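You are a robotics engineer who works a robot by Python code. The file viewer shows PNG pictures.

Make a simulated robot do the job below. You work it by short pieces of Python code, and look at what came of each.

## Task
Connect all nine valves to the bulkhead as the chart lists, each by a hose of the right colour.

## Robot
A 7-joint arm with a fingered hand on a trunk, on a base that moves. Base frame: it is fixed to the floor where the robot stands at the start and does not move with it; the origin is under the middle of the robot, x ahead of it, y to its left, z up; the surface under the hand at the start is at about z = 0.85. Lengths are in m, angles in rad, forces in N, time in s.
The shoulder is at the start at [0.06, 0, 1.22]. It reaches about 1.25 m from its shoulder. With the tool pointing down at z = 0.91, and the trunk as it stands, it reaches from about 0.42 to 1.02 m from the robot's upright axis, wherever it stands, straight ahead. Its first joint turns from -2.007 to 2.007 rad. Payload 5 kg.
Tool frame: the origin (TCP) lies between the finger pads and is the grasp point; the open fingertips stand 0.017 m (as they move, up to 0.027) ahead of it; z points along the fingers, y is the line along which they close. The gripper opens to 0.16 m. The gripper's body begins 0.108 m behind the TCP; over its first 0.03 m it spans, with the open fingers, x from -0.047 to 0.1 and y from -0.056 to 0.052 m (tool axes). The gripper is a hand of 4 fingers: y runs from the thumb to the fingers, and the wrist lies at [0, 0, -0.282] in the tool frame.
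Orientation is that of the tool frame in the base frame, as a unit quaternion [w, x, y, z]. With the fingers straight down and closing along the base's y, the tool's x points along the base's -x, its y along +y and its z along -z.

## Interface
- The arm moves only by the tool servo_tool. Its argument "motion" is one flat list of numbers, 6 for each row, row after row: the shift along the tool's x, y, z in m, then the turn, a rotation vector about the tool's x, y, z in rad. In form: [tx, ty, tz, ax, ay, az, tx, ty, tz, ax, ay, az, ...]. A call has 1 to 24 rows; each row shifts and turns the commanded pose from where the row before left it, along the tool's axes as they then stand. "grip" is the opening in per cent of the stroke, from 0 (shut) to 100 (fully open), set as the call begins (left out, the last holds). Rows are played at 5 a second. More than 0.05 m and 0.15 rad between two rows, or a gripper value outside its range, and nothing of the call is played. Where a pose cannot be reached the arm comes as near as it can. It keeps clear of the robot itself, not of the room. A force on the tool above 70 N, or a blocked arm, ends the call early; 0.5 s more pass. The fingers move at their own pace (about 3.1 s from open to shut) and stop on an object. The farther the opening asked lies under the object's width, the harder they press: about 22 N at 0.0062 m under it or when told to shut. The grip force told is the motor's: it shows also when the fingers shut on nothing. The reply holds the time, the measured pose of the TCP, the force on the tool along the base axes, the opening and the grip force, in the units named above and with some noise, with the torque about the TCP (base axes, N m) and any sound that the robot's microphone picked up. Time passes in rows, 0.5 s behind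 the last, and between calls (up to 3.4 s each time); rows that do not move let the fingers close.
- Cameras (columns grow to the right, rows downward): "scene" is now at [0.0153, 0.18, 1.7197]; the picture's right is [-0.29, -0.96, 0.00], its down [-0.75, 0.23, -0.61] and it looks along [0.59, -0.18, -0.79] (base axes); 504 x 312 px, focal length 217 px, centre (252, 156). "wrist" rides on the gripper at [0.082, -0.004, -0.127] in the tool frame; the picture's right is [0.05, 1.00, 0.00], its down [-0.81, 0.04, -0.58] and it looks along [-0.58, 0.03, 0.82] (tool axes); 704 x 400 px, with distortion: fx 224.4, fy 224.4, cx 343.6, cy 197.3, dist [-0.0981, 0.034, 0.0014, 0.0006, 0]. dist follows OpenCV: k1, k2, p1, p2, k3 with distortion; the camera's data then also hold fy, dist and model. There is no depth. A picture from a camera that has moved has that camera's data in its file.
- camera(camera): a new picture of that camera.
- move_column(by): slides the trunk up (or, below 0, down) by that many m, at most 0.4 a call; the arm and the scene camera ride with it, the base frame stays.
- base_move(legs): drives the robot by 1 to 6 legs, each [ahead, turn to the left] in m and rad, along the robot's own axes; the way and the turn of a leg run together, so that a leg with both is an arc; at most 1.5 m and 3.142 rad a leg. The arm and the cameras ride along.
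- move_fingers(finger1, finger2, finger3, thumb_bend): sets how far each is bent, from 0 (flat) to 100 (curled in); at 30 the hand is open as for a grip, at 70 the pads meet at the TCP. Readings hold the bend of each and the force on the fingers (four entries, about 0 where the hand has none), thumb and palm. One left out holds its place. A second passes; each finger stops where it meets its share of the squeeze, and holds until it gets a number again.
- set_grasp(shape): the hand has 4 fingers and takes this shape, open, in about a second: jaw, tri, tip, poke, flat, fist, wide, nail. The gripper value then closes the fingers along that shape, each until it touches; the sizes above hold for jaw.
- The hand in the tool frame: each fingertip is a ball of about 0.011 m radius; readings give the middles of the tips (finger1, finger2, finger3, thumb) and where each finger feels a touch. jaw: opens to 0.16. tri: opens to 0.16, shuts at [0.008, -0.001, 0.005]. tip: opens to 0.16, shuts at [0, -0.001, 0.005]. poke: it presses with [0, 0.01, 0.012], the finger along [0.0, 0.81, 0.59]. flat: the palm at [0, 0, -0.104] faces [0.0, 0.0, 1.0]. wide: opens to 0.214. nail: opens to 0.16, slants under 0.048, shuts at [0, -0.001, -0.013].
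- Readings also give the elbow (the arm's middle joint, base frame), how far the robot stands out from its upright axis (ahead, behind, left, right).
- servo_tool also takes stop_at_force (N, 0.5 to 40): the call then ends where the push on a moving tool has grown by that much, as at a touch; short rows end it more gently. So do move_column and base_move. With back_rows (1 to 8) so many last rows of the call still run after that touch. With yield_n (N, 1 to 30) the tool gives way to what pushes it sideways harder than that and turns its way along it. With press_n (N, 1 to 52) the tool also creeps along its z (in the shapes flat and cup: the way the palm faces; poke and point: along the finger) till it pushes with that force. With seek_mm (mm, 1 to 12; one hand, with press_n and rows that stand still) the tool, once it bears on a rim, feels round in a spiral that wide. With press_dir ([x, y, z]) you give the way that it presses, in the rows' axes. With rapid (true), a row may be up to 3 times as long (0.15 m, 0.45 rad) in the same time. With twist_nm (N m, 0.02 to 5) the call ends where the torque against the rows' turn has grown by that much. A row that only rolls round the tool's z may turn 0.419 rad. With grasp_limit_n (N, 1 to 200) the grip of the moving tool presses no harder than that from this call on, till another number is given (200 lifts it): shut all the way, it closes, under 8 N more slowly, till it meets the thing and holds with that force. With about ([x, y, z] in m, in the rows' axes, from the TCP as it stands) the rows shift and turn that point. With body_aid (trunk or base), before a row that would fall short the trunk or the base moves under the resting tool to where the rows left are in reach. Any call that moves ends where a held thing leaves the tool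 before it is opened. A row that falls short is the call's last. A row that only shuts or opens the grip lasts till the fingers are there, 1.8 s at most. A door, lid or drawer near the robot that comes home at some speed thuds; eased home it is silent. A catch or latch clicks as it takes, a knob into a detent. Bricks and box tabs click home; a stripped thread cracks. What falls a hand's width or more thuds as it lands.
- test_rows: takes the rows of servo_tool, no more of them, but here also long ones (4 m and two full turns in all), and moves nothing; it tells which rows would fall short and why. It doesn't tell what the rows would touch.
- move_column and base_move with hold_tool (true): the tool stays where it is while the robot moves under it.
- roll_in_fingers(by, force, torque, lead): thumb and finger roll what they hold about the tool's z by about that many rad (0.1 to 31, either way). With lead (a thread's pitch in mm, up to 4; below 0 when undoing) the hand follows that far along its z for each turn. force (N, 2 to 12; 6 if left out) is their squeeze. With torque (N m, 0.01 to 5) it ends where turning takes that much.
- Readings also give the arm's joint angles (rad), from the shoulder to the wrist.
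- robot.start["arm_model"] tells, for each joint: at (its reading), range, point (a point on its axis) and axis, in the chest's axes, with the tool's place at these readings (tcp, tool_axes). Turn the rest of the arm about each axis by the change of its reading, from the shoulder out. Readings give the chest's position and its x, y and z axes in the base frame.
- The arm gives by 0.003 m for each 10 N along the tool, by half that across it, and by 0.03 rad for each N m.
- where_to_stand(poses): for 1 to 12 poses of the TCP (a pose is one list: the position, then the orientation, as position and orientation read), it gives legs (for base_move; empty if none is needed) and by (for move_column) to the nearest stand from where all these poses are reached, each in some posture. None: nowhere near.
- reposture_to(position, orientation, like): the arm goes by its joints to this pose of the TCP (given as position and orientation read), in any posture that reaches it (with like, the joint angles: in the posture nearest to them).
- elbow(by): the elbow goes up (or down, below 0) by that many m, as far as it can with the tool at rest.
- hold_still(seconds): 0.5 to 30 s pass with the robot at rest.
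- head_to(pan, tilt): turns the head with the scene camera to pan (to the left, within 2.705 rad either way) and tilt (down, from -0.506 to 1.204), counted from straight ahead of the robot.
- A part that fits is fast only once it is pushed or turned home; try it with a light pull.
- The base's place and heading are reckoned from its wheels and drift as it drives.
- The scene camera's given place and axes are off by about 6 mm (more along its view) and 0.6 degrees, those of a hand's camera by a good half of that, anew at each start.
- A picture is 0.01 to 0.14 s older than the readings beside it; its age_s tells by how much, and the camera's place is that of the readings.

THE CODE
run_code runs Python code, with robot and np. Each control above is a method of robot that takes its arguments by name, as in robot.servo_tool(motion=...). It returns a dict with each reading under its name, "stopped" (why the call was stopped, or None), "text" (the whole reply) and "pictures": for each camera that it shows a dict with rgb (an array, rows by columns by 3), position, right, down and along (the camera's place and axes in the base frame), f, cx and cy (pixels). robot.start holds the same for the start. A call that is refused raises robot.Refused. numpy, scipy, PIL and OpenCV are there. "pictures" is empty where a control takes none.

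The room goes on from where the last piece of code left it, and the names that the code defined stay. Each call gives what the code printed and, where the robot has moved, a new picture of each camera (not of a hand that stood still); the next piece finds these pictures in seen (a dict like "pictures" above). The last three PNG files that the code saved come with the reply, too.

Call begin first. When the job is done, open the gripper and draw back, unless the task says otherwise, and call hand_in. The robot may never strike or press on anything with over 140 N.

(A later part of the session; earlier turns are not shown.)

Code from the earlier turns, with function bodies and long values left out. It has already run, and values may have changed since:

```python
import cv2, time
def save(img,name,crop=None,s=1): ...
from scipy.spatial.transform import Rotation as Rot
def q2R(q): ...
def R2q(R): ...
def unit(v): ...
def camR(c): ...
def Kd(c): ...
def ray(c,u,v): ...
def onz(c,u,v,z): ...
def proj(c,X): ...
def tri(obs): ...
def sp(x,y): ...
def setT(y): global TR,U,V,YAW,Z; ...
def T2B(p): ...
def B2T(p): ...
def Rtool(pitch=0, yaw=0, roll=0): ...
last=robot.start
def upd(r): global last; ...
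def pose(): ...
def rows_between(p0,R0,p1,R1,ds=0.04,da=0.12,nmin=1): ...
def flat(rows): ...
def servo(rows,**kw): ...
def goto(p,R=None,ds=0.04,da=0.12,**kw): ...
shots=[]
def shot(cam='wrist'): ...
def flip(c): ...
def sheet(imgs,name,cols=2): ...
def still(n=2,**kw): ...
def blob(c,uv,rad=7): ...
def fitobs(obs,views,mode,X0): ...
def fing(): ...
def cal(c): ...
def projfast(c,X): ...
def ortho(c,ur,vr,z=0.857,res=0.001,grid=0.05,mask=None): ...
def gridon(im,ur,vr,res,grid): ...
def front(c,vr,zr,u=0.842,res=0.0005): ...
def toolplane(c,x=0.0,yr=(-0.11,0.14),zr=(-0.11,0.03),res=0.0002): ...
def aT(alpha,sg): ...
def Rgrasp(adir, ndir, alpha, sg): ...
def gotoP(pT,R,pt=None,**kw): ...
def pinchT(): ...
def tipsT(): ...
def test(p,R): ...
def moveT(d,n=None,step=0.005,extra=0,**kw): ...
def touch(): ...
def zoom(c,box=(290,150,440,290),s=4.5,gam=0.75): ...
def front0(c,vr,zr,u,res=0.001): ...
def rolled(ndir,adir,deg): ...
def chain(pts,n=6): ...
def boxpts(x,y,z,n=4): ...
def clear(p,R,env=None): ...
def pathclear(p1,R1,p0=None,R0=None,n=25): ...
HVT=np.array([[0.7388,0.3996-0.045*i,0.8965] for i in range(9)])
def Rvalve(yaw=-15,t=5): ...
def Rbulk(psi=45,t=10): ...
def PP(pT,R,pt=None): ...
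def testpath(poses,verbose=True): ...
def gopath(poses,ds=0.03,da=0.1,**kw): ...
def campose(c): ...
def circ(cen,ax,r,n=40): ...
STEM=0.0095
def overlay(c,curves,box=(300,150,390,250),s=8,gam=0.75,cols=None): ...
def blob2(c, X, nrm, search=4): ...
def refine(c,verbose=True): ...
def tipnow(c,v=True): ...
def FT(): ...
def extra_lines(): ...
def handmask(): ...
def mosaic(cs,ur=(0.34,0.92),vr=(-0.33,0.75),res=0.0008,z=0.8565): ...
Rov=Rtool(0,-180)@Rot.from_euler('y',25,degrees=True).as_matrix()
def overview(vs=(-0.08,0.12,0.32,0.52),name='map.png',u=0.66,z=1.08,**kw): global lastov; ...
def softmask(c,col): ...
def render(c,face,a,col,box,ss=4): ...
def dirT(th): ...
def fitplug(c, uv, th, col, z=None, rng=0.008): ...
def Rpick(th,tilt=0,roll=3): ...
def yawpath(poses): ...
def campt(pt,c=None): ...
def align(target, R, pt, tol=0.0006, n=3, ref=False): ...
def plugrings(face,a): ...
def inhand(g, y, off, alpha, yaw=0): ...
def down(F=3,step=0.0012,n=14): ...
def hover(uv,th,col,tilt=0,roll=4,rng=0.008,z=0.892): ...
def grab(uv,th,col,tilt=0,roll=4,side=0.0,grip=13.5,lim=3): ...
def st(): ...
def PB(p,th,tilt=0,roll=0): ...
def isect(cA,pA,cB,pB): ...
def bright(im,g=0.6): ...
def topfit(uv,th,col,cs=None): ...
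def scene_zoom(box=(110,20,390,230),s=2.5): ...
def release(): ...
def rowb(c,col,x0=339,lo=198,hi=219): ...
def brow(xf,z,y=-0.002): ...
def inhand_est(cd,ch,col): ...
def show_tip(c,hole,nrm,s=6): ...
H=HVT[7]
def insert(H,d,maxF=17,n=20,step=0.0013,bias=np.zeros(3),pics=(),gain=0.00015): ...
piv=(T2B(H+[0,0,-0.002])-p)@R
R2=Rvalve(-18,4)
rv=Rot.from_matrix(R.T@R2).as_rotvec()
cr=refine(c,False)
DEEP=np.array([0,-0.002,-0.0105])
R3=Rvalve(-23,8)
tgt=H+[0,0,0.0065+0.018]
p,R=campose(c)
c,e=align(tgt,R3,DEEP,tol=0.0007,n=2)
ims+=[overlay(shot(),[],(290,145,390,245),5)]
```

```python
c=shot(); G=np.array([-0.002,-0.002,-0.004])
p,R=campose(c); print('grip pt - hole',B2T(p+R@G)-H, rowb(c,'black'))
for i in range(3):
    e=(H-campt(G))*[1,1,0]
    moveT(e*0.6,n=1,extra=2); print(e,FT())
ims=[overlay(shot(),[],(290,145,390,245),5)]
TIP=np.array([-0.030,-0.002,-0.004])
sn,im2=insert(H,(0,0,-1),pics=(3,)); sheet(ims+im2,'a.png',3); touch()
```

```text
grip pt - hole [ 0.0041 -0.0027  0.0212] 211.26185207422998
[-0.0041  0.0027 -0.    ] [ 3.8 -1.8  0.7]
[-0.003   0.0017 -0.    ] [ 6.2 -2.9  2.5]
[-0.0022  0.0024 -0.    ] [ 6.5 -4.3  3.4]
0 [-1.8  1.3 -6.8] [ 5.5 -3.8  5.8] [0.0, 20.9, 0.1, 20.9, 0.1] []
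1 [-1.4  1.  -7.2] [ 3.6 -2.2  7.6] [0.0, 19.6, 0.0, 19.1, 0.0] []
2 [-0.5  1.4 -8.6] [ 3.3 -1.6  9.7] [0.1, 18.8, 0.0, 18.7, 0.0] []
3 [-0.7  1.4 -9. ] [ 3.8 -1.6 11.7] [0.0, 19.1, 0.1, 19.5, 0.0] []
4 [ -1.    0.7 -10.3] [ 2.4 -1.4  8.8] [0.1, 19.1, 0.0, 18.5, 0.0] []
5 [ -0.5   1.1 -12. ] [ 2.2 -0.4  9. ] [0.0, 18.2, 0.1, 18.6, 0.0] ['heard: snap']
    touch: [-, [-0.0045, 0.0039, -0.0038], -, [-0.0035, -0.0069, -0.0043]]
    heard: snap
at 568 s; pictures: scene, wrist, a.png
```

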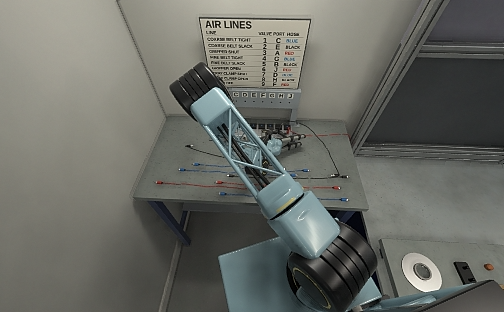

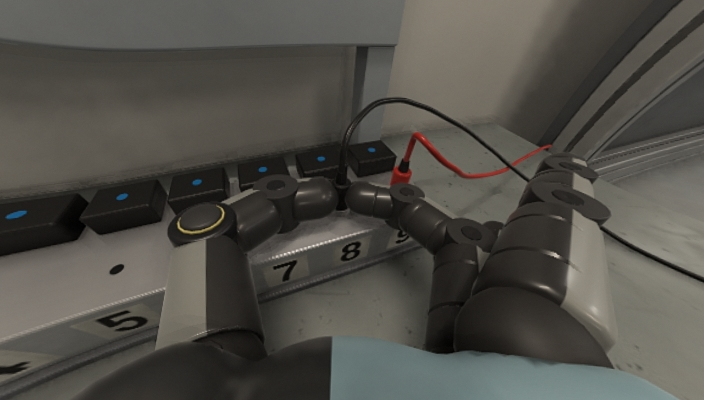

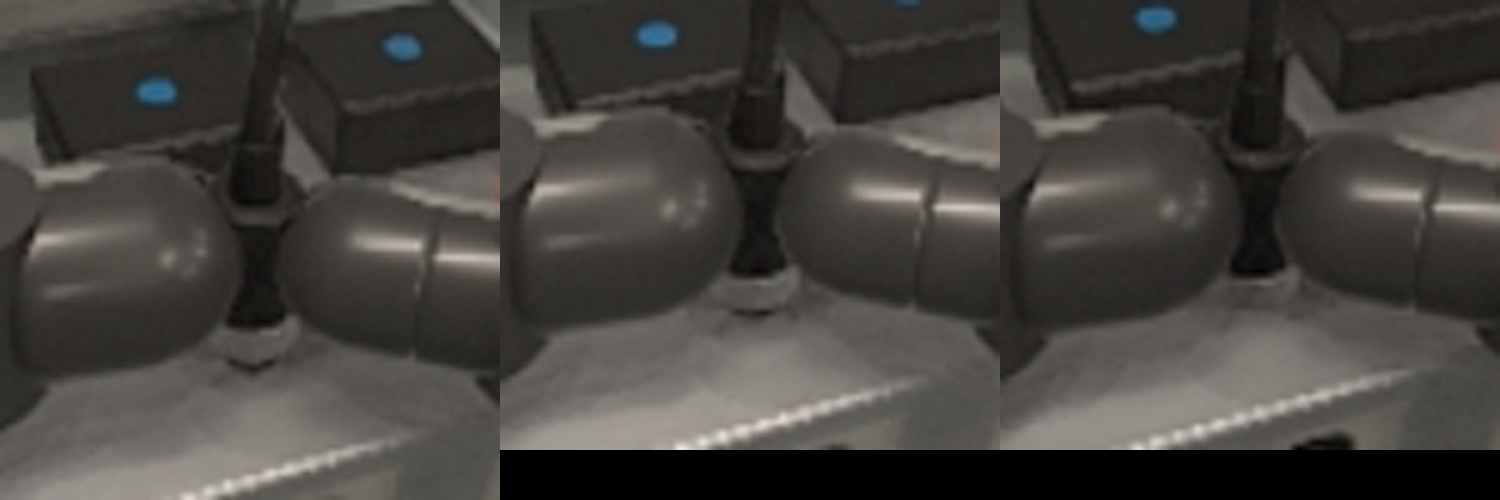

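```python
def seat_pull(H,d):
    d=np.array(d,float)
    for i in range(4):
        if -(FT()@d)>12.5: break
        F=FT(); Fl=F-d*(F@d)
        moveT(d*0.001+np.clip(Fl*0.00015,-0.0008,0.0008),n=1,extra=2)
    t0=(campt(TIP)-H)@d; print('seated',round(t0*1000,1),FT(),extra_lines())
    for i in range(9):
        f=-(FT()@d)
        moveT(-d*(0.002 if f>4 else 0.001),n=1,extra=2)
        if -(FT()@d)<-3.5: break
    t1=(campt(TIP)-H)@d; print('pull',round(t1*1000,1),FT(),extra_lines())
    good=-(FT()@d)<-3.5 and t0-t1<0.003
    moveT(d*0.0015,n=1,extra=2); return good
def leave_valve():
    still(6,grip=16); ims=[overlay(shot(),[],(290,135,390,235),5)]
    p,R=pose(); d=-B2T(R[:,2]); d[2]=0; d=unit(d)
    moveT(d*0.025+[0,0,0.002],step=0.006,stop_at_force=5); c=shot(); ims+=[overlay(c,[],(290,115,390,215),5)]
    moveT([-0.01,0.06,0.025],step=0.012,stop_at_force=5); ims+=[shot()['rgb']]
    return ims
print(seat_pull(H,(0,0,-1))); ims=leave_valve()
path=[PP(pinchT()+[0,0.03,0.09],pose()[1]),PP((0.66,0.2,1.08),Rov)]
o,cl=testpath(path)
if o:
    gopath(path,ds=0.04,da=0.14); overview(vs=(0.5,0.28,0.05,-0.15))
sheet(ims,'a.png',3)
```

```text
seated 12.1 [ 0.1  0.1 14.5] []
pull 5.7 [-0.5 -1.2 -1.2] []
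False
every row is in reach [(0.0368, 'th', 'manif', np.float64(0.0)), (0.1172, 'th', 'plate', np.float64(0.0))]
at 610 s; pictures: scene, wrist, map.png
```

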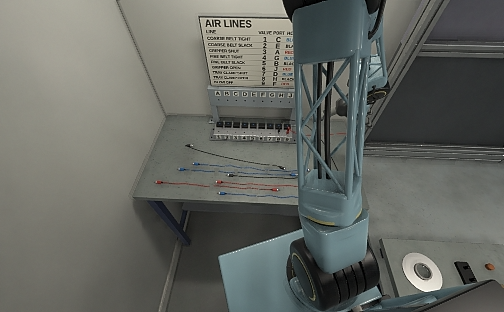

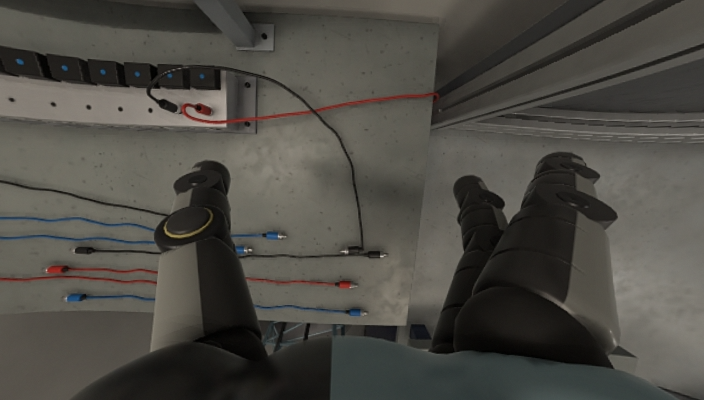

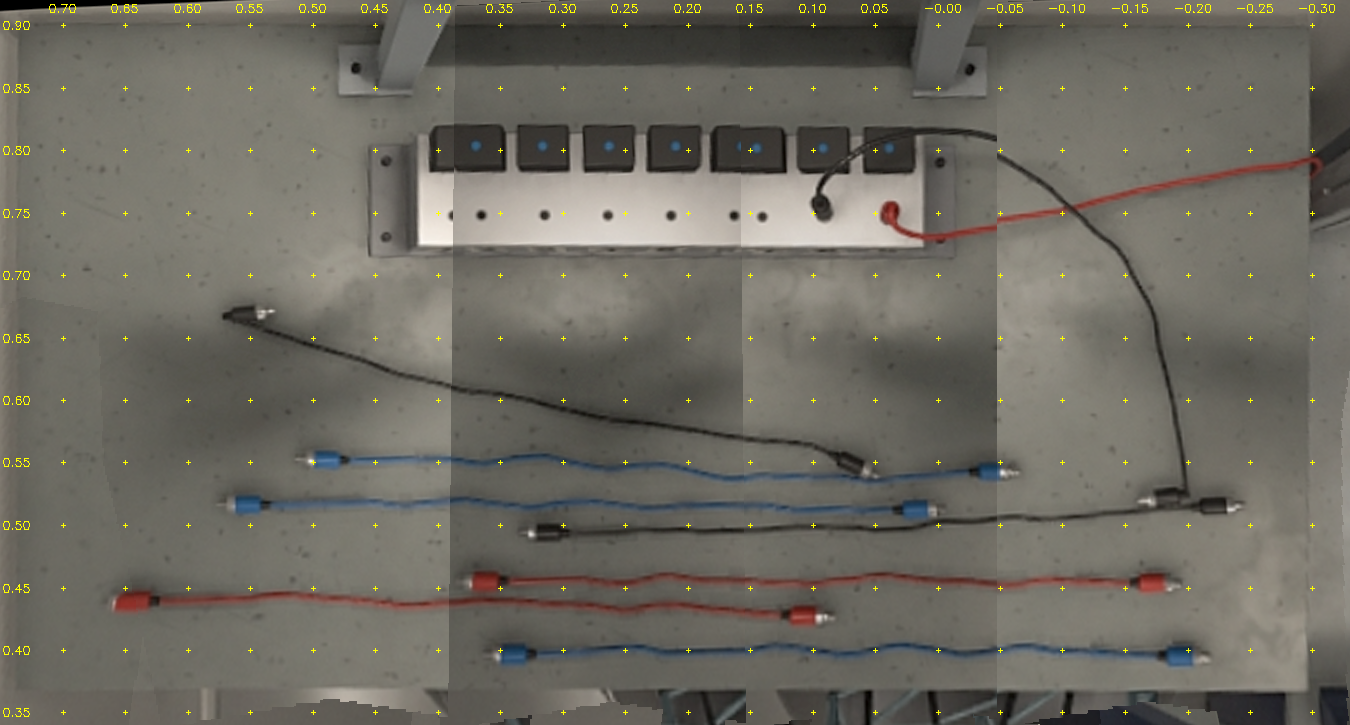

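```python
sheet(ims,'b.png',2)
```

```text
at 610 s; pictures: b.png
```

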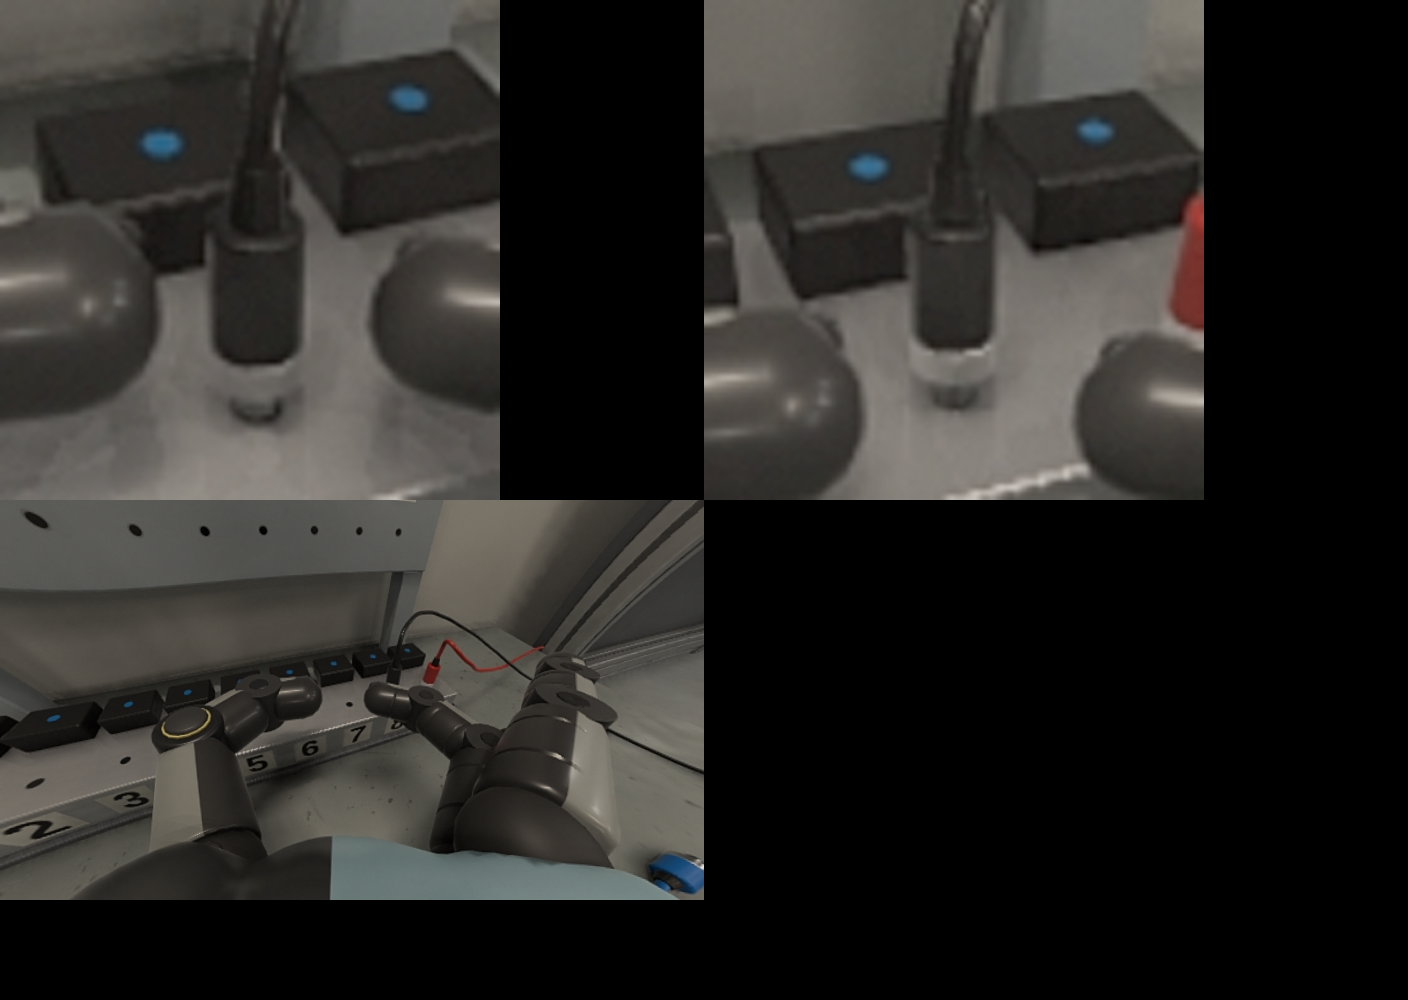

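```python
Rv=Rvalve(-20,4)
GR=np.array([0,-0.002,-0.005])
tgt=H+[0,0,0.005+0.0185]
f=unit(B2T(Rv[:,2])*[1,1,0])
path=[PP((0.67,0.15,1.06),Rov),PP(tgt+[-0.02,0.06,0.07],Rv,GR),PP(tgt-f*0.028+[0,0.03,0.004],Rv,GR),PP(tgt-f*0.028+[0,0,0.002],Rv,GR)]
o,cl=testpath(path)
if o:
    gopath(path[:2],ds=0.04,da=0.13,grip=15); gopath(path[2:],ds=0.012,stop_at_force=5)
    c,e=align(tgt-f*0.015,Rv,GR,tol=0.001,n=2,ref=True)
    c,e=align(tgt,Rv,GR,tol=0.0007,n=2); print(e,FT())
    ims=[overlay(c,[],(290,145,390,245),5)]
    still(8,grip=0,grasp_limit_n=200); upd(robot.move_fingers(finger1=0,finger3=0)); fing(); touch(); print(FT())
    c=shot(); ims+=[overlay(c,[],(290,145,390,245),5)]; print(rowb(c,'black'))
    TIP=np.array([-0.028,-0.002,-0.004])
    sn,im2=insert(H,(0,0,-1),step=0.001); sheet(ims+im2,'a.png',3); touch()
```

```text
every row is in reach [(0.0842, 'f1', 'fence', np.float64(0.0)), (0.0743, 'f3', 'manif', np.float64(1.0)), (0.0146, 'th', 'manif', np.float64(1.0)), (0.0126, 'th', 'manif', np.float64(1.0))]
[ 0.0005  0.0008 -0.0007] [-0.   0.6  0.3]
fingers w 0.1263 bend [5.0, 74.0, 5.0, 59.0] tips [[0.0301, 0.1206, -0.0124], [-0.0002, 0.011, -0.0113], [-0.0298, 0.1214, -0.0113], [0.0002, -0.0177, -0.0131]] ff [0.1, 19.6, 0.0, 0.1, 18.2, 0.1] gf 19.0
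    touch: [-, [0.0001, 0.0038, -0.0018], -, [0.0016, -0.0079, -0.0014]]
[-0.2 -1.5  0.1]
206.1946563808787
0 [-1.5 -0.9 -3.9] [-0.3 -1.1  2.6] [0.0, 19.6, 0.0, 18.4, 0.0] []
1 [-1.5 -0.9 -4.2] [-0.6 -0.4  5.7] [0.0, 19.7, 0.0, 18.5, 0.0] []
2 [-0.5 -0.  -5.5] [-1.  -1.2  8.3] [0.0, 19.7, 0.0, 18.5, 0.0] []
3 [-0.4 -0.2 -5.8] [-0.9  0.8  8.5] [0.1, 19.2, 0.0, 19.4, 0.0] []
4 [-0.4 -0.2 -6.1] [-0.8 -0.1 10.8] [0.1, 19.6, 0.1, 18.7, 0.1] []
5 [ 0.1 -1.1 -7.5] [-0.3 -0.9  6.7] [0.0, 19.4, 0.1, 18.3, 0.1] []
6 [-0.1 -1.2 -7.5] [ 0.8 -0.7  8.8] [0.0, 18.9, 0.0, 18.5, 0.0] []
7 [ 0.1 -1.2 -7.7] [-0.8 -1.3 11.9] [0.0, 19.7, 0.0, 18.6, 0.0] []
8 [  0.4  -0.8 -10.8] [-0.2 -0.9  7.9] [0.0, 19.4, 0.1, 19.4, 0.0] []
9 [  0.6  -0.7 -10.9] [-1.1 -0.8 13.1] [0.0, 19.7, 0.0, 19.9, 0.0] []
10 [  0.5  -0.3 -12.7] [ 0.4 -1.1 11.4] [0.1, 22.2, 0.1, 18.8, 0.1] []
11 [  0.7  -0.3 -12.9] [-0.7 -0.5 13. ] [0.0, 23.5, 0.0, 18.6, 0.0] []
12 [  0.7  -0.4 -12.9] [-1.4  0.  16.4] [0.1, 25.0, 0.0, 18.7, 0.1] []
13 [ -0.7  -1.2 -12.1] [-1.4 -0.7 18.9] [0.1, 26.6, 0.0, 18.9, 0.0] []
    touch: [-, [0.0, 0.004, -0.0012], -, [0.0, -0.0092, -0.001]]
at 655 s; pictures: scene, wrist, a.png
```

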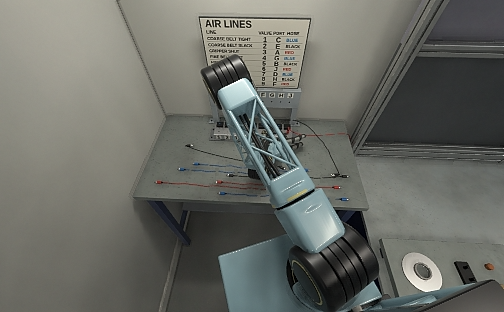

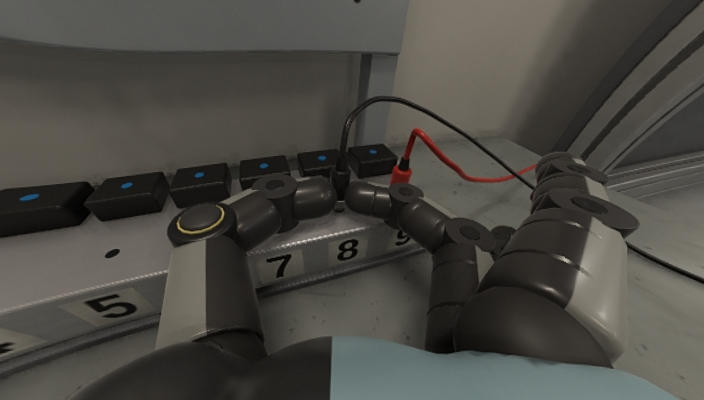

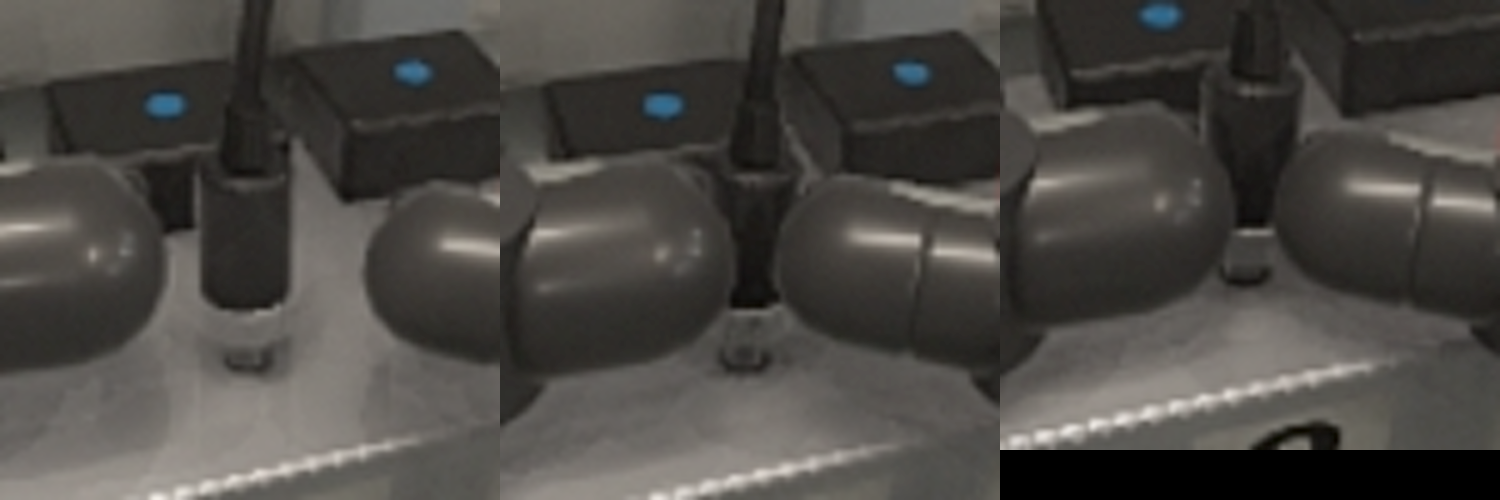

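```python
while FT()[2]>2: moveT((0,0,0.0015),n=1,extra=2)
still(6,grip=14); c=shot(); ims=[overlay(c,[],(290,145,390,245),5)]
print(campt(GR,c)-H,rowb(c,'black',lo=190))
Rv=Rvalve(-24,5)
GR=np.array([0,-0.002,-0.0125])
tgt=H+[0,0,0.003+0.018]
moveT((0,0,0.005),n=2)
c,e=align(tgt,Rv,GR,tol=0.0007,n=2); print(e,FT()); touch()
ims+=[overlay(c,[],(290,145,390,245),5)]
still(8,grip=0,grasp_limit_n=200); upd(robot.move_fingers(finger1=0,finger3=0)); fing(); touch(); print(FT())
c=shot(); ims+=[overlay(c,[],(290,145,390,245),5)]; sheet(ims,'a.png',3)
```

```text
[0.001  0.0005 0.0171] 201.3077376624407
[-0.      0.0008  0.0002] [ 0.8 -0.7  0.2]
fingers w 0.1216 bend [10.0, 74.0, 3.0, 58.0] tips [[0.0299, 0.115, -0.007], [0.0003, 0.0119, -0.0127], [-0.0305, 0.1226, -0.013], [-0.0003, -0.0174, -0.0142]] ff [0.1, 18.3, 0.0, 0.1, 19.0, 0.0] gf 18.8
    touch: [-, [-0.0005, 0.0043, -0.0119], -, [0.0001, -0.0088, -0.0113]]
[0.1 1.1 0.9]
at 670 s; pictures: scene, wrist, a.png
```

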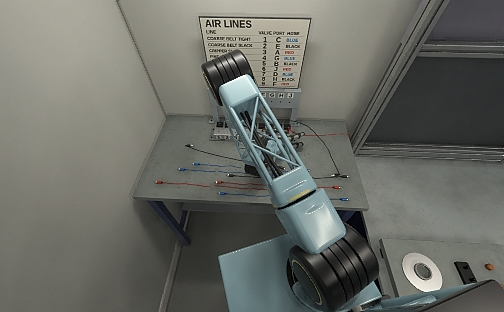

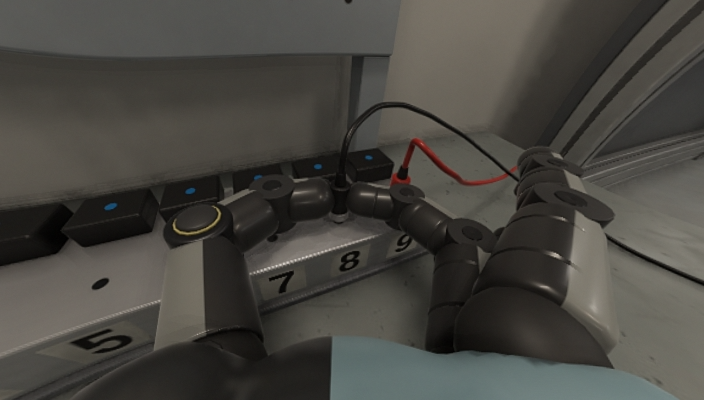

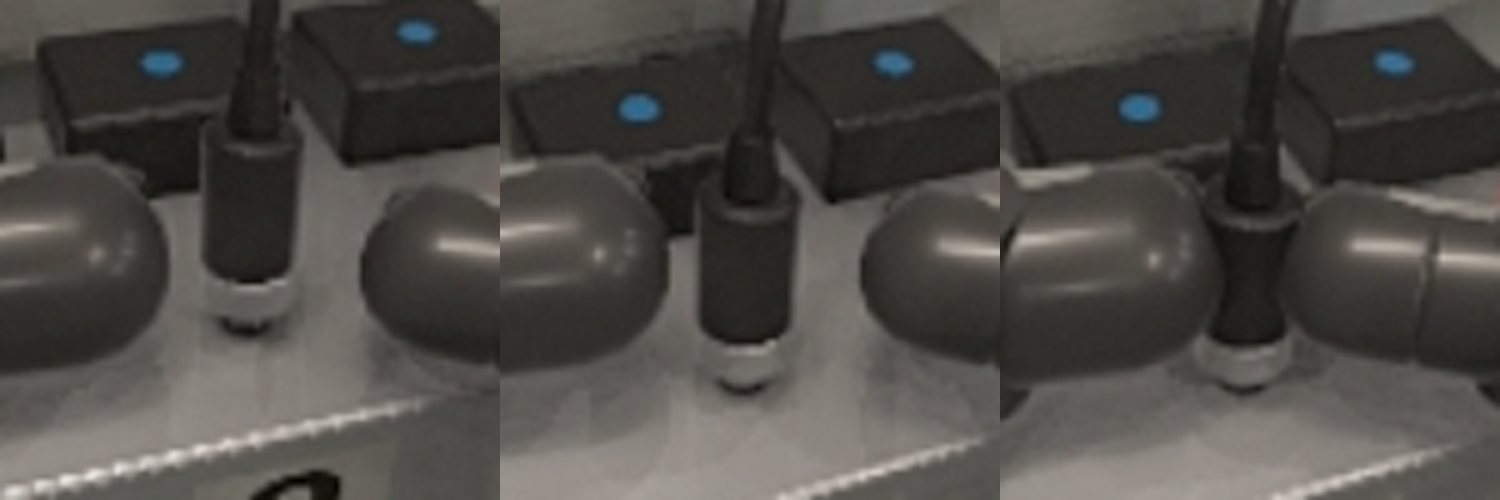

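```python
TIP=np.array([-0.026,-0.002,-0.0115])
sn,im2=insert(H,(0,0,-1),step=0.001); touch()
if sn:
    for i in range(5):
        moveT((0,0,-0.001),n=1,extra=2); print(((campt(TIP)-H)*1000).round(1),FT(),extra_lines())
        if FT()[2]>15: break
    im2.append(overlay(shot(),[],(290,155,390,245),5))
    for i in range(20):
        moveT((0,0,0.0015 if FT()[2]>4 else 0.0004),n=1,extra=2); t=(campt(TIP)-H)*1000; print(t.round(1),FT(),extra_lines())
        if FT()[2]<-2.6 or i>13: break
    im2.append(overlay(shot(),[],(290,155,390,245),5))
sheet(im2,'a.png',3)
```

```text
0 [-1.3 -0.5 -5.4] [0.  0.6 3.4] [0.1, 18.6, 0.0, 18.5, 0.0] []
1 [-1.2 -0.4 -5.6] [-0.4  0.2  6.2] [0.0, 18.6, 0.0, 18.6, 0.0] []
2 [-1.  -0.4 -5.8] [-0.3  0.5  8.9] [0.0, 18.8, 0.0, 18.7, 0.1] []
3 [-1.6 -0.4 -6.2] [0.4 0.2 9.3] [0.1, 18.4, 0.0, 18.8, 0.0] []
4 [-1.8 -0.6 -6.7] [ 0.2  1.7 11.4] [0.0, 18.4, 0.0, 19.3, 0.1] []
5 [-1.8 -0.5 -7.7] [-0.2  0.4  8.5] [0.1, 18.8, 0.1, 18.9, 0.1] []
6 [-1.3 -0.5 -9. ] [-0.6  0.2  8.9] [0.0, 19.0, 0.1, 18.5, 0.1] []
7 [ -0.6   0.2 -10.8] [-0.6  0.   8.6] [0.0, 19.3, 0.1, 18.5, 0.1] []
8 [ -0.7   0.3 -11. ] [-1.   0.3 10.9] [0.0, 19.6, 0.0, 18.7, 0.1] []
9 [ -1.4  -0.  -11. ] [-2.2  0.4 14. ] [0.0, 19.9, 0.1, 18.9, 0.0] []
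10 [ -1.7   0.4 -11.7] [-0.   1.7 16.7] [0.0, 19.5, 0.0, 19.1, 0.0] []
11 [ -1.6   0.4 -12. ] [-1.2  1.4 17.4] [0.1, 19.3, 0.0, 20.1, 0.0] []
    touch: [-, [0.0002, 0.0035, -0.0121], -, [-0.0007, -0.0086, -0.0117]]
at 694 s; pictures: scene, wrist, a.png
```

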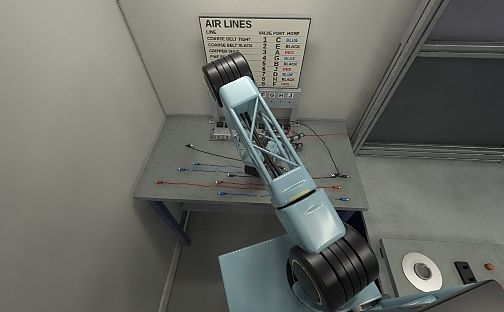

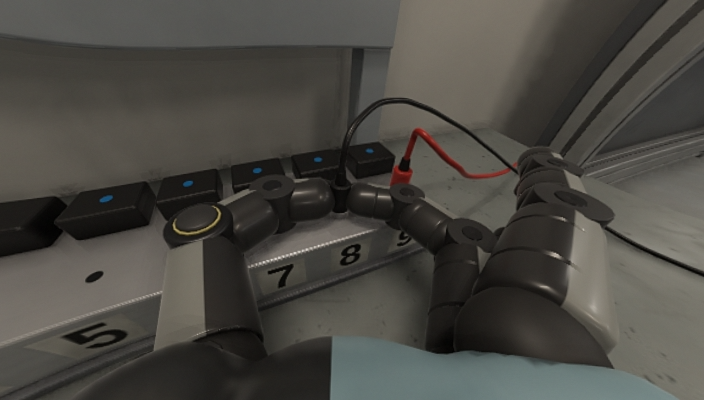

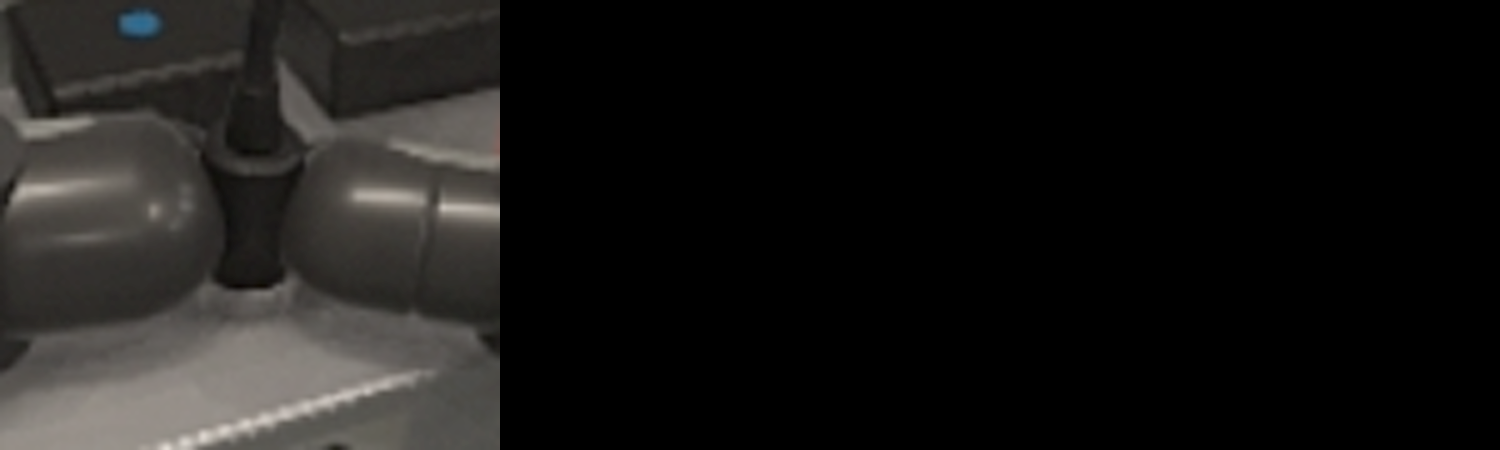

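```python
print(last['text'])
t0=campt(TIP)[2]
for i in range(24):
    moveT((0,0,0.0015 if FT()[2]>3 else 0.0004),n=1,extra=2); t=(campt(TIP)-H)*1000; print(t.round(1),FT(),extra_lines())
    if FT()[2]<-6 or t[2]>(t0-H[2])*1000+2.2: break
sheet([overlay(shot(),[],(290,155,390,245),5)],'a.png',1)
```

```text
t: 693.5
position: [0.7302, -0.1863, 0.908]
orientation: [0.254, 0.683, -0.279, 0.626]
ft_force: [-1.0, 1.9, 19.1]
mean force: [-0.62, 1.73, 17.4]
moment: [0.22, 0.11, 0.02]
gripper_width: 0.1228
grasp_force: 19.8
shape: fingers
bend: [9.0, 74.0, 2.0, 58.0]
finger forces: [0.1, 19.3, 0.0, 0.1, 20.1, 0.0]
fingertips: [[0.0304, 0.1174, -0.0091], [0.0003, 0.0119, -0.0127], [-0.0295, 0.1244, -0.014], [-0.0001, -0.0177, -0.0147]]
touch: [-, [0.0002, 0.0035, -0.0121], -, [-0.0007, -0.0086, -0.0117]]
joint angles: [-0.22, 1.145, -0.201, 2.108, 0.874, -1.407, 1.77]
elbow: [0.5243, 0.092, 1.391]
joints allow a turn about the tool's z of: [2.618, -4.189]
trunk travel left (down, up): [-0.575, 0.415]
robot x, y, heading: [0.0007, 0.0002, -0.0]
stands out: [0.761, 0.31, 0.35, 0.35]
chest position: [-0.0005, 0.0005, 1.2208]
chest axes: [[1.0, 0.0001, 0.0008], [-0.0001, 1.0, -0.0004], [-0.0008, 0.0004, 1.0]]
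head pan, tilt: [-0.298, 0.909]
[ -1.7   1.2 -11.5] [-1.4 -0.  14.9] []
[ -1.4   1.2 -11.3] [-2.7  0.3 12. ] []
[ -1.6   1.1 -11.2] [-1.5  1.7  9.3] []
[ -1.7   0.6 -10.2] [-1.3  1.5  3.7] []
[-1.2  0.4 -9.7] [-1.7  1.6  0.3] []
[-1.5  0.1 -9.5] [-0.9  0.6  0. ] []
[-1.3 -0.3 -9.1] [-0.8  1.2 -1.6] []
at 710 s; pictures: scene, wrist, a.png
```

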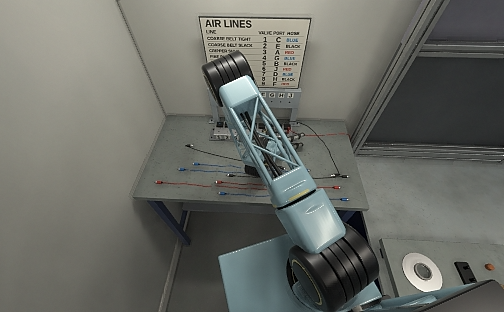

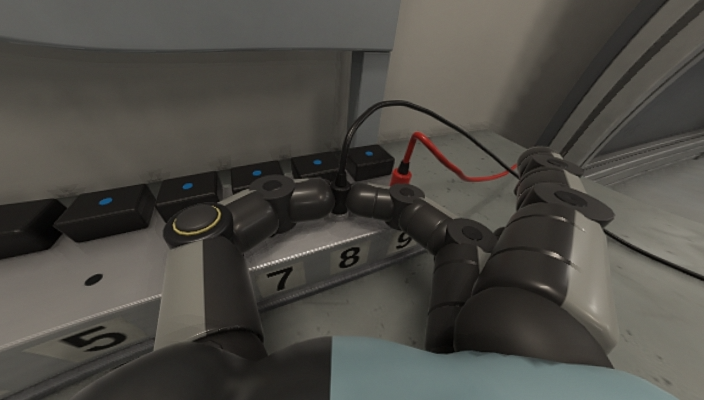

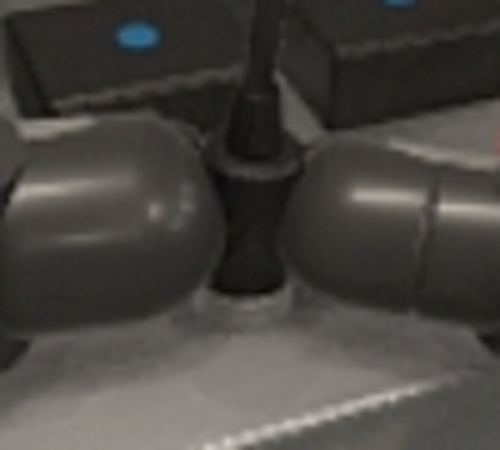

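```python
ims=[]
for i in range(12):
    moveT((0,0,0.0004),n=1,extra=2); c=shot(); t=(campt(TIP,c)-H)*1000; print(t.round(1),FT(),round(rowb(c,'black',lo=205,hi=222),1),extra_lines())
    if i%4==3: ims.append(overlay(c,[],(290,155,390,245),5))
    if FT()[2]<-7 or t[2]>-6: break
ims.append(overlay(c,[],(290,155,390,245),5))
sheet(ims,'a.png',3)
```

```text
[-1.3 -0.3 -9.1] [-0.6  1.4 -1.7] 213.8 []
[-1.1 -0.1 -9. ] [-0.9  0.5 -3.3] 214.3 []
[-1.1 -0.1 -9. ] [-1.   0.4 -2.7] 214.3 []
[-0.5 -1.  -8.9] [-1.3  0.  -3.6] 214.3 []
[-0.5 -1.  -8.9] [-1.   0.1 -3.1] 214.3 []
[-1.  -1.1 -6.7] [-1.8  1.2 -3.7] 214.6 []
[-0.7 -1.6 -5.1] [-0.9  0.2 -3.7] 213.8 []
at 720 s; pictures: scene, wrist, a.png
```

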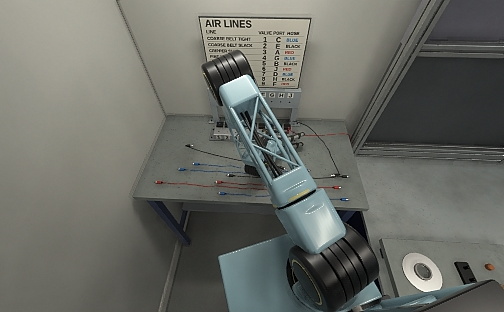

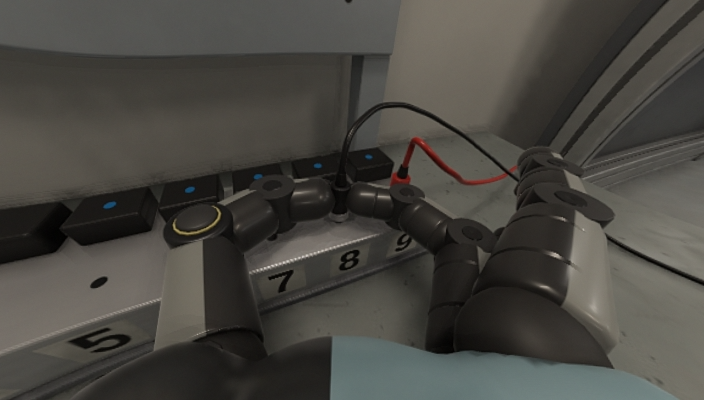

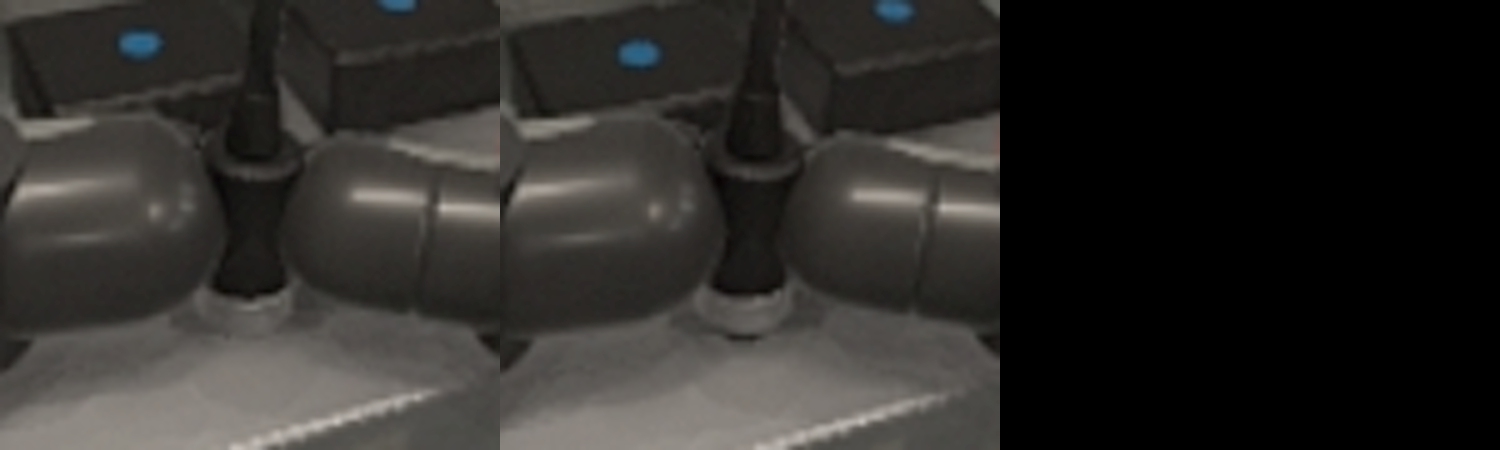

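```python
for i in range(8):
    moveT((0,0,0.001),n=1,extra=2); c=shot(); t=(campt(TIP,c)-H)*1000; print(t.round(1),FT(),extra_lines())
    if t[2]>-0.5: break
ims=[overlay(c,[],(290,155,390,245),5)]
sn,im2=insert(H,(0,0,-1),step=0.0015); touch(); sheet(ims+im2,'a.png',3)
```

```text
[-0.9 -1.5 -5.1] [-0.2 -0.  -3. ] []
[-0.7 -1.  -1.3] [-0.5  0.1 -0.1] []
[-2.2  1.3 -2.8] [0.4 0.3 1.4] []
[-0.9  0.8 -2.1] [ 0.1 -0.2 -0.9] ['heard: pop']
[-0.6 -0.4 -1. ] [-0.1 -0.4 -0.3] []
[-1.   0.5 -0.7] [-0.   0.3 -0.1] []
[-0.4  0.1  0.9] [ 0.4  0.4 -0.4] []
0 [-1.5 -0.2 -0.7] [-0.2 -0.7 -0.2] [0.1, 18.6, 0.0, 17.0, 0.0] []
1 [-1.6 -0.2 -2.2] [ 0.5 -0.1  1.5] [0.0, 18.4, 0.0, 16.8, 0.0] []
2 [-1.1  0.5 -4.1] [-0.1 -0.5  2.9] [0.1, 18.4, 0.0, 16.9, 0.0] []
3 [-2.  -0.1 -4.3] [ 0.1 -0.6  4.5] [0.0, 18.6, 0.0, 17.0, 0.0] []
4 [-2.6 -0.8 -4.3] [-0.7 -0.   6.7] [0.1, 18.7, 0.1, 16.9, 0.0] []
5 [-1.1  0.2 -6.6] [-0.6 -0.6  8.6] [0.0, 18.8, 0.0, 16.9, 0.0] []
6 [-1.4 -0.4 -7. ] [-0.9  0.4 10.7] [0.0, 18.9, 0.0, 17.6, 0.0] []
7 [-2.  -1.1 -8.5] [-1.1  0.7  9.1] [0.1, 18.8, 0.0, 18.2, 0.1] []
8 [ -1.3   0.3 -10.9] [-0.3  0.2  8.7] [0.0, 18.9, 0.0, 16.9, 0.0] ['heard: snap']
    touch: [-, [0.0006, 0.0046, -0.0123], -, [0.0006, -0.0093, -0.0118]]
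    heard: snap
at 744 s; pictures: scene, wrist, a.png
```

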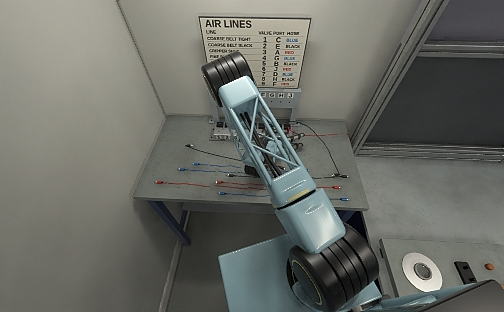

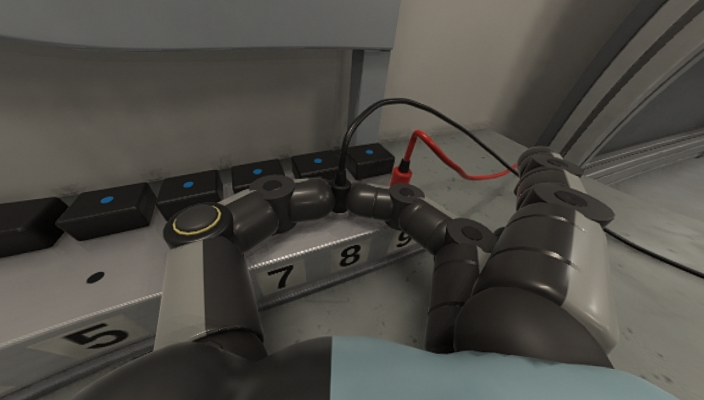

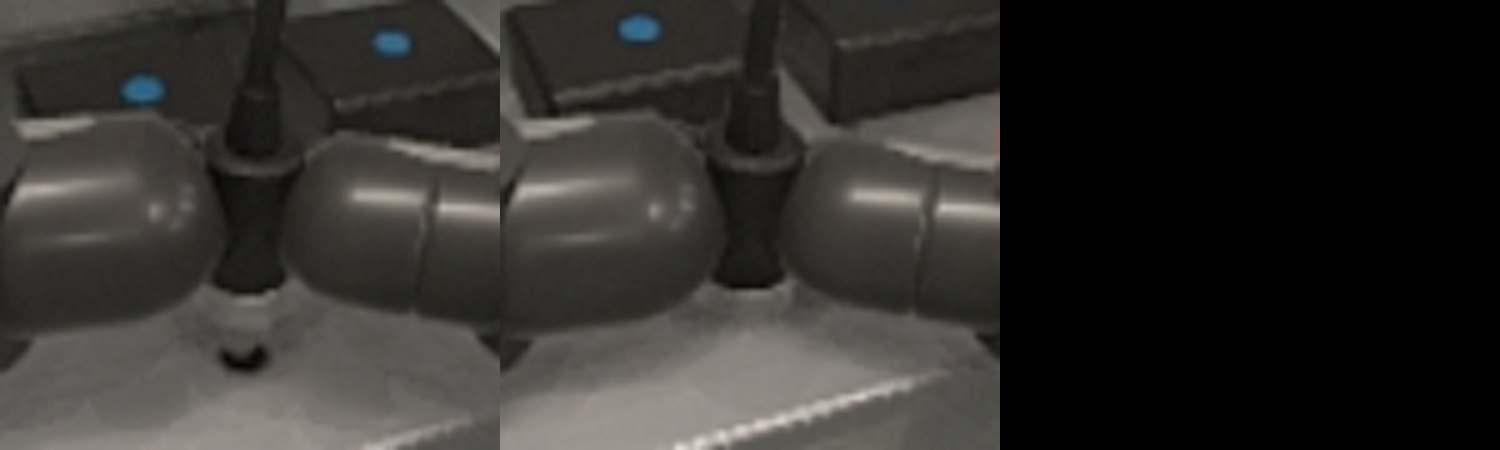

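```python
def seat(H,d):
    d=np.array(d,float)
    for i in range(4):
        if -(FT()@d)>12.5: break
        F=FT(); Fl=F-d*(F@d)
        moveT(d*0.001+np.clip(Fl*0.00015,-0.0008,0.0008),n=1,extra=2)
    print('seated',((campt(TIP)-H)*1000).round(1),FT(),extra_lines())
def leave_valve():
    still(6,grip=14); print('open',FT(),extra_lines()); ims=[overlay(shot(),[],(290,135,390,235),5)]
    p,R=pose(); d=-B2T(R[:,2]); d[2]=0; d=unit(d)
    moveT(d*0.012+[0,0,0.004],step=0.006); 
    moveT(d*0.02+[0,0,0.002],step=0.006,stop_at_force=5); c=shot(); ims+=[overlay(c,[],(300,115,430,215),5)]
    moveT([-0.01,0.06,0.025],step=0.012); ims+=[shot()['rgb']]; print(extra_lines())
    return ims
seat(H,(0,0,-1)); ims=leave_valve(); sheet(ims,'a.png',2)
```

```text
seated [ -3.    1.2 -11.1] [-0.8 -0.6 13.8] []
open [-0.8 -0.4  5.4] []
[]
at 756 s; pictures: scene, wrist, a.png
```

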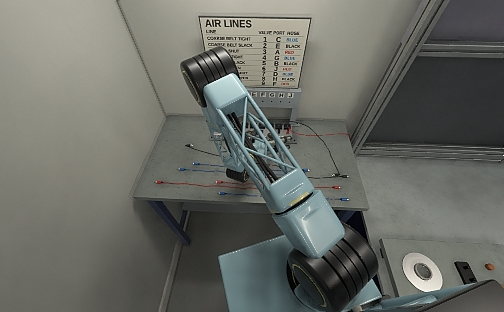

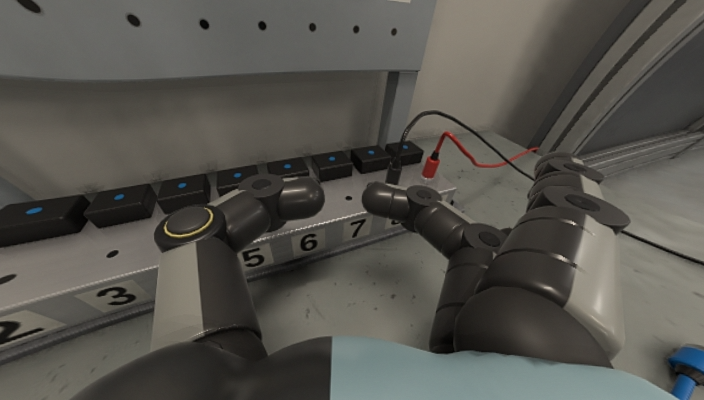

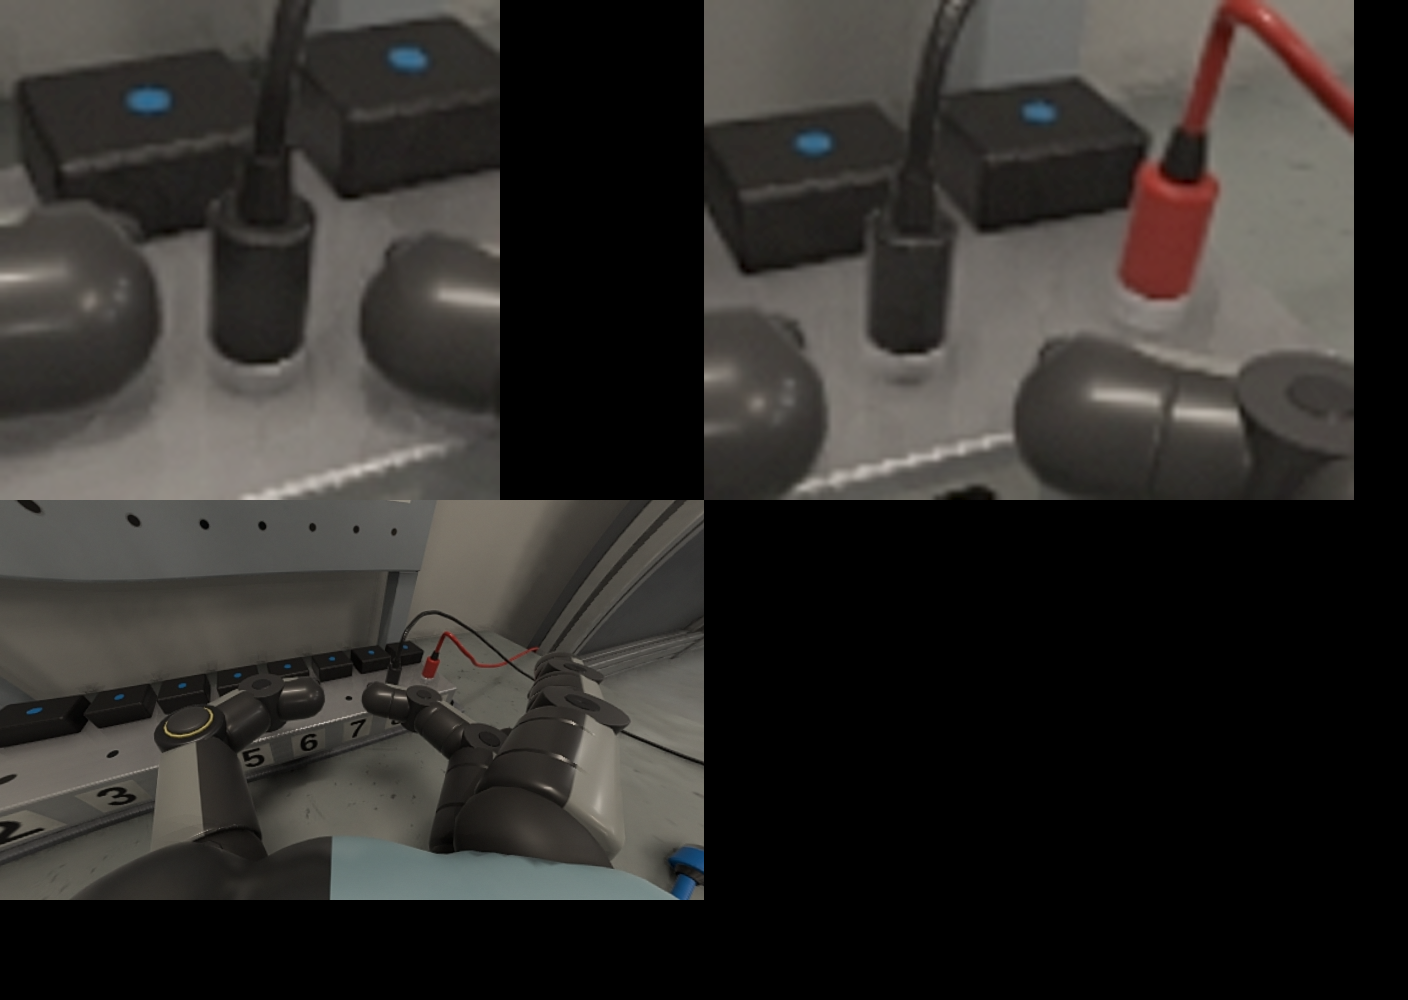

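```python
def seatgap(c,H,d,col,draw=None):
    # gap of the collar from the surface, from the body/collar edge on the side toward the camera
    cr=refine(c,False); A=unit(T2B(d)); X=T2B(H)
    e=cr['position']-X; e=unit(e-A*(e@A)); s_=np.cross(A,e)
    hs=np.arange(0.001,0.018,0.0002)
    pr=0
    for an in (-0.5,-0.25,0,0.25,0.5):
        pts=X-hs[:,None]*A+0.0066*(e*np.cos(an)+s_*np.sin(an))
        m=projfast(cr,pts).astype(np.float32)
        pr=pr+cv2.remap(c['rgb'].astype(np.float32),m[None,:,0],m[None,:,1],cv2.INTER_LINEAR)[0]/5
    p=np.log(pr.mean(1)+5) if col=='black' else -(pr.max(1)-pr.min(1))/(pr.max(1)+4)
    g=-np.gradient(cv2.GaussianBlur(p[None].astype(np.float32),(0,0),2)[0]); k=np.argmax(g[3:-3])+3
    w=np.clip(g[k-3:k+4],0,None); return float((hs[k-3:k+4]*w).sum()/w.sum())-0.006
wl=[c for c in shots if c['rgb'].shape[1]==704]
for c in wl[-3:]:
    print(c['id'],round(seatgap(c,HVT[7],(0,0,-1),'black')*1000,1),round(seatgap(c,HVT[8],(0,0,-1),'red')*1000,1))
for c in wl:
    t=B2T(c['tp'])
    if 85<c['id']<92: print(c['id'],t,round(seatgap(c,HVT[8],(0,0,-1),'red')*1000,1))
```

```text
297 1.4 7.4
298 0.6 1.2
299 4.0 1.2
86 [0.7155 0.0456 0.9108] 1.8
87 [ 0.6624 -0.0838  1.0745] 1.0
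88 [0.6613 0.1165 1.0793] 4.6
89 [0.6623 0.3149 1.0784] 1.8
90 [0.6604 0.5225 1.0772] 1.2
91 [ 0.6593 -0.1544  1.0307] 1.2
at 756 s; pictures: none, as the robot has not moved
```

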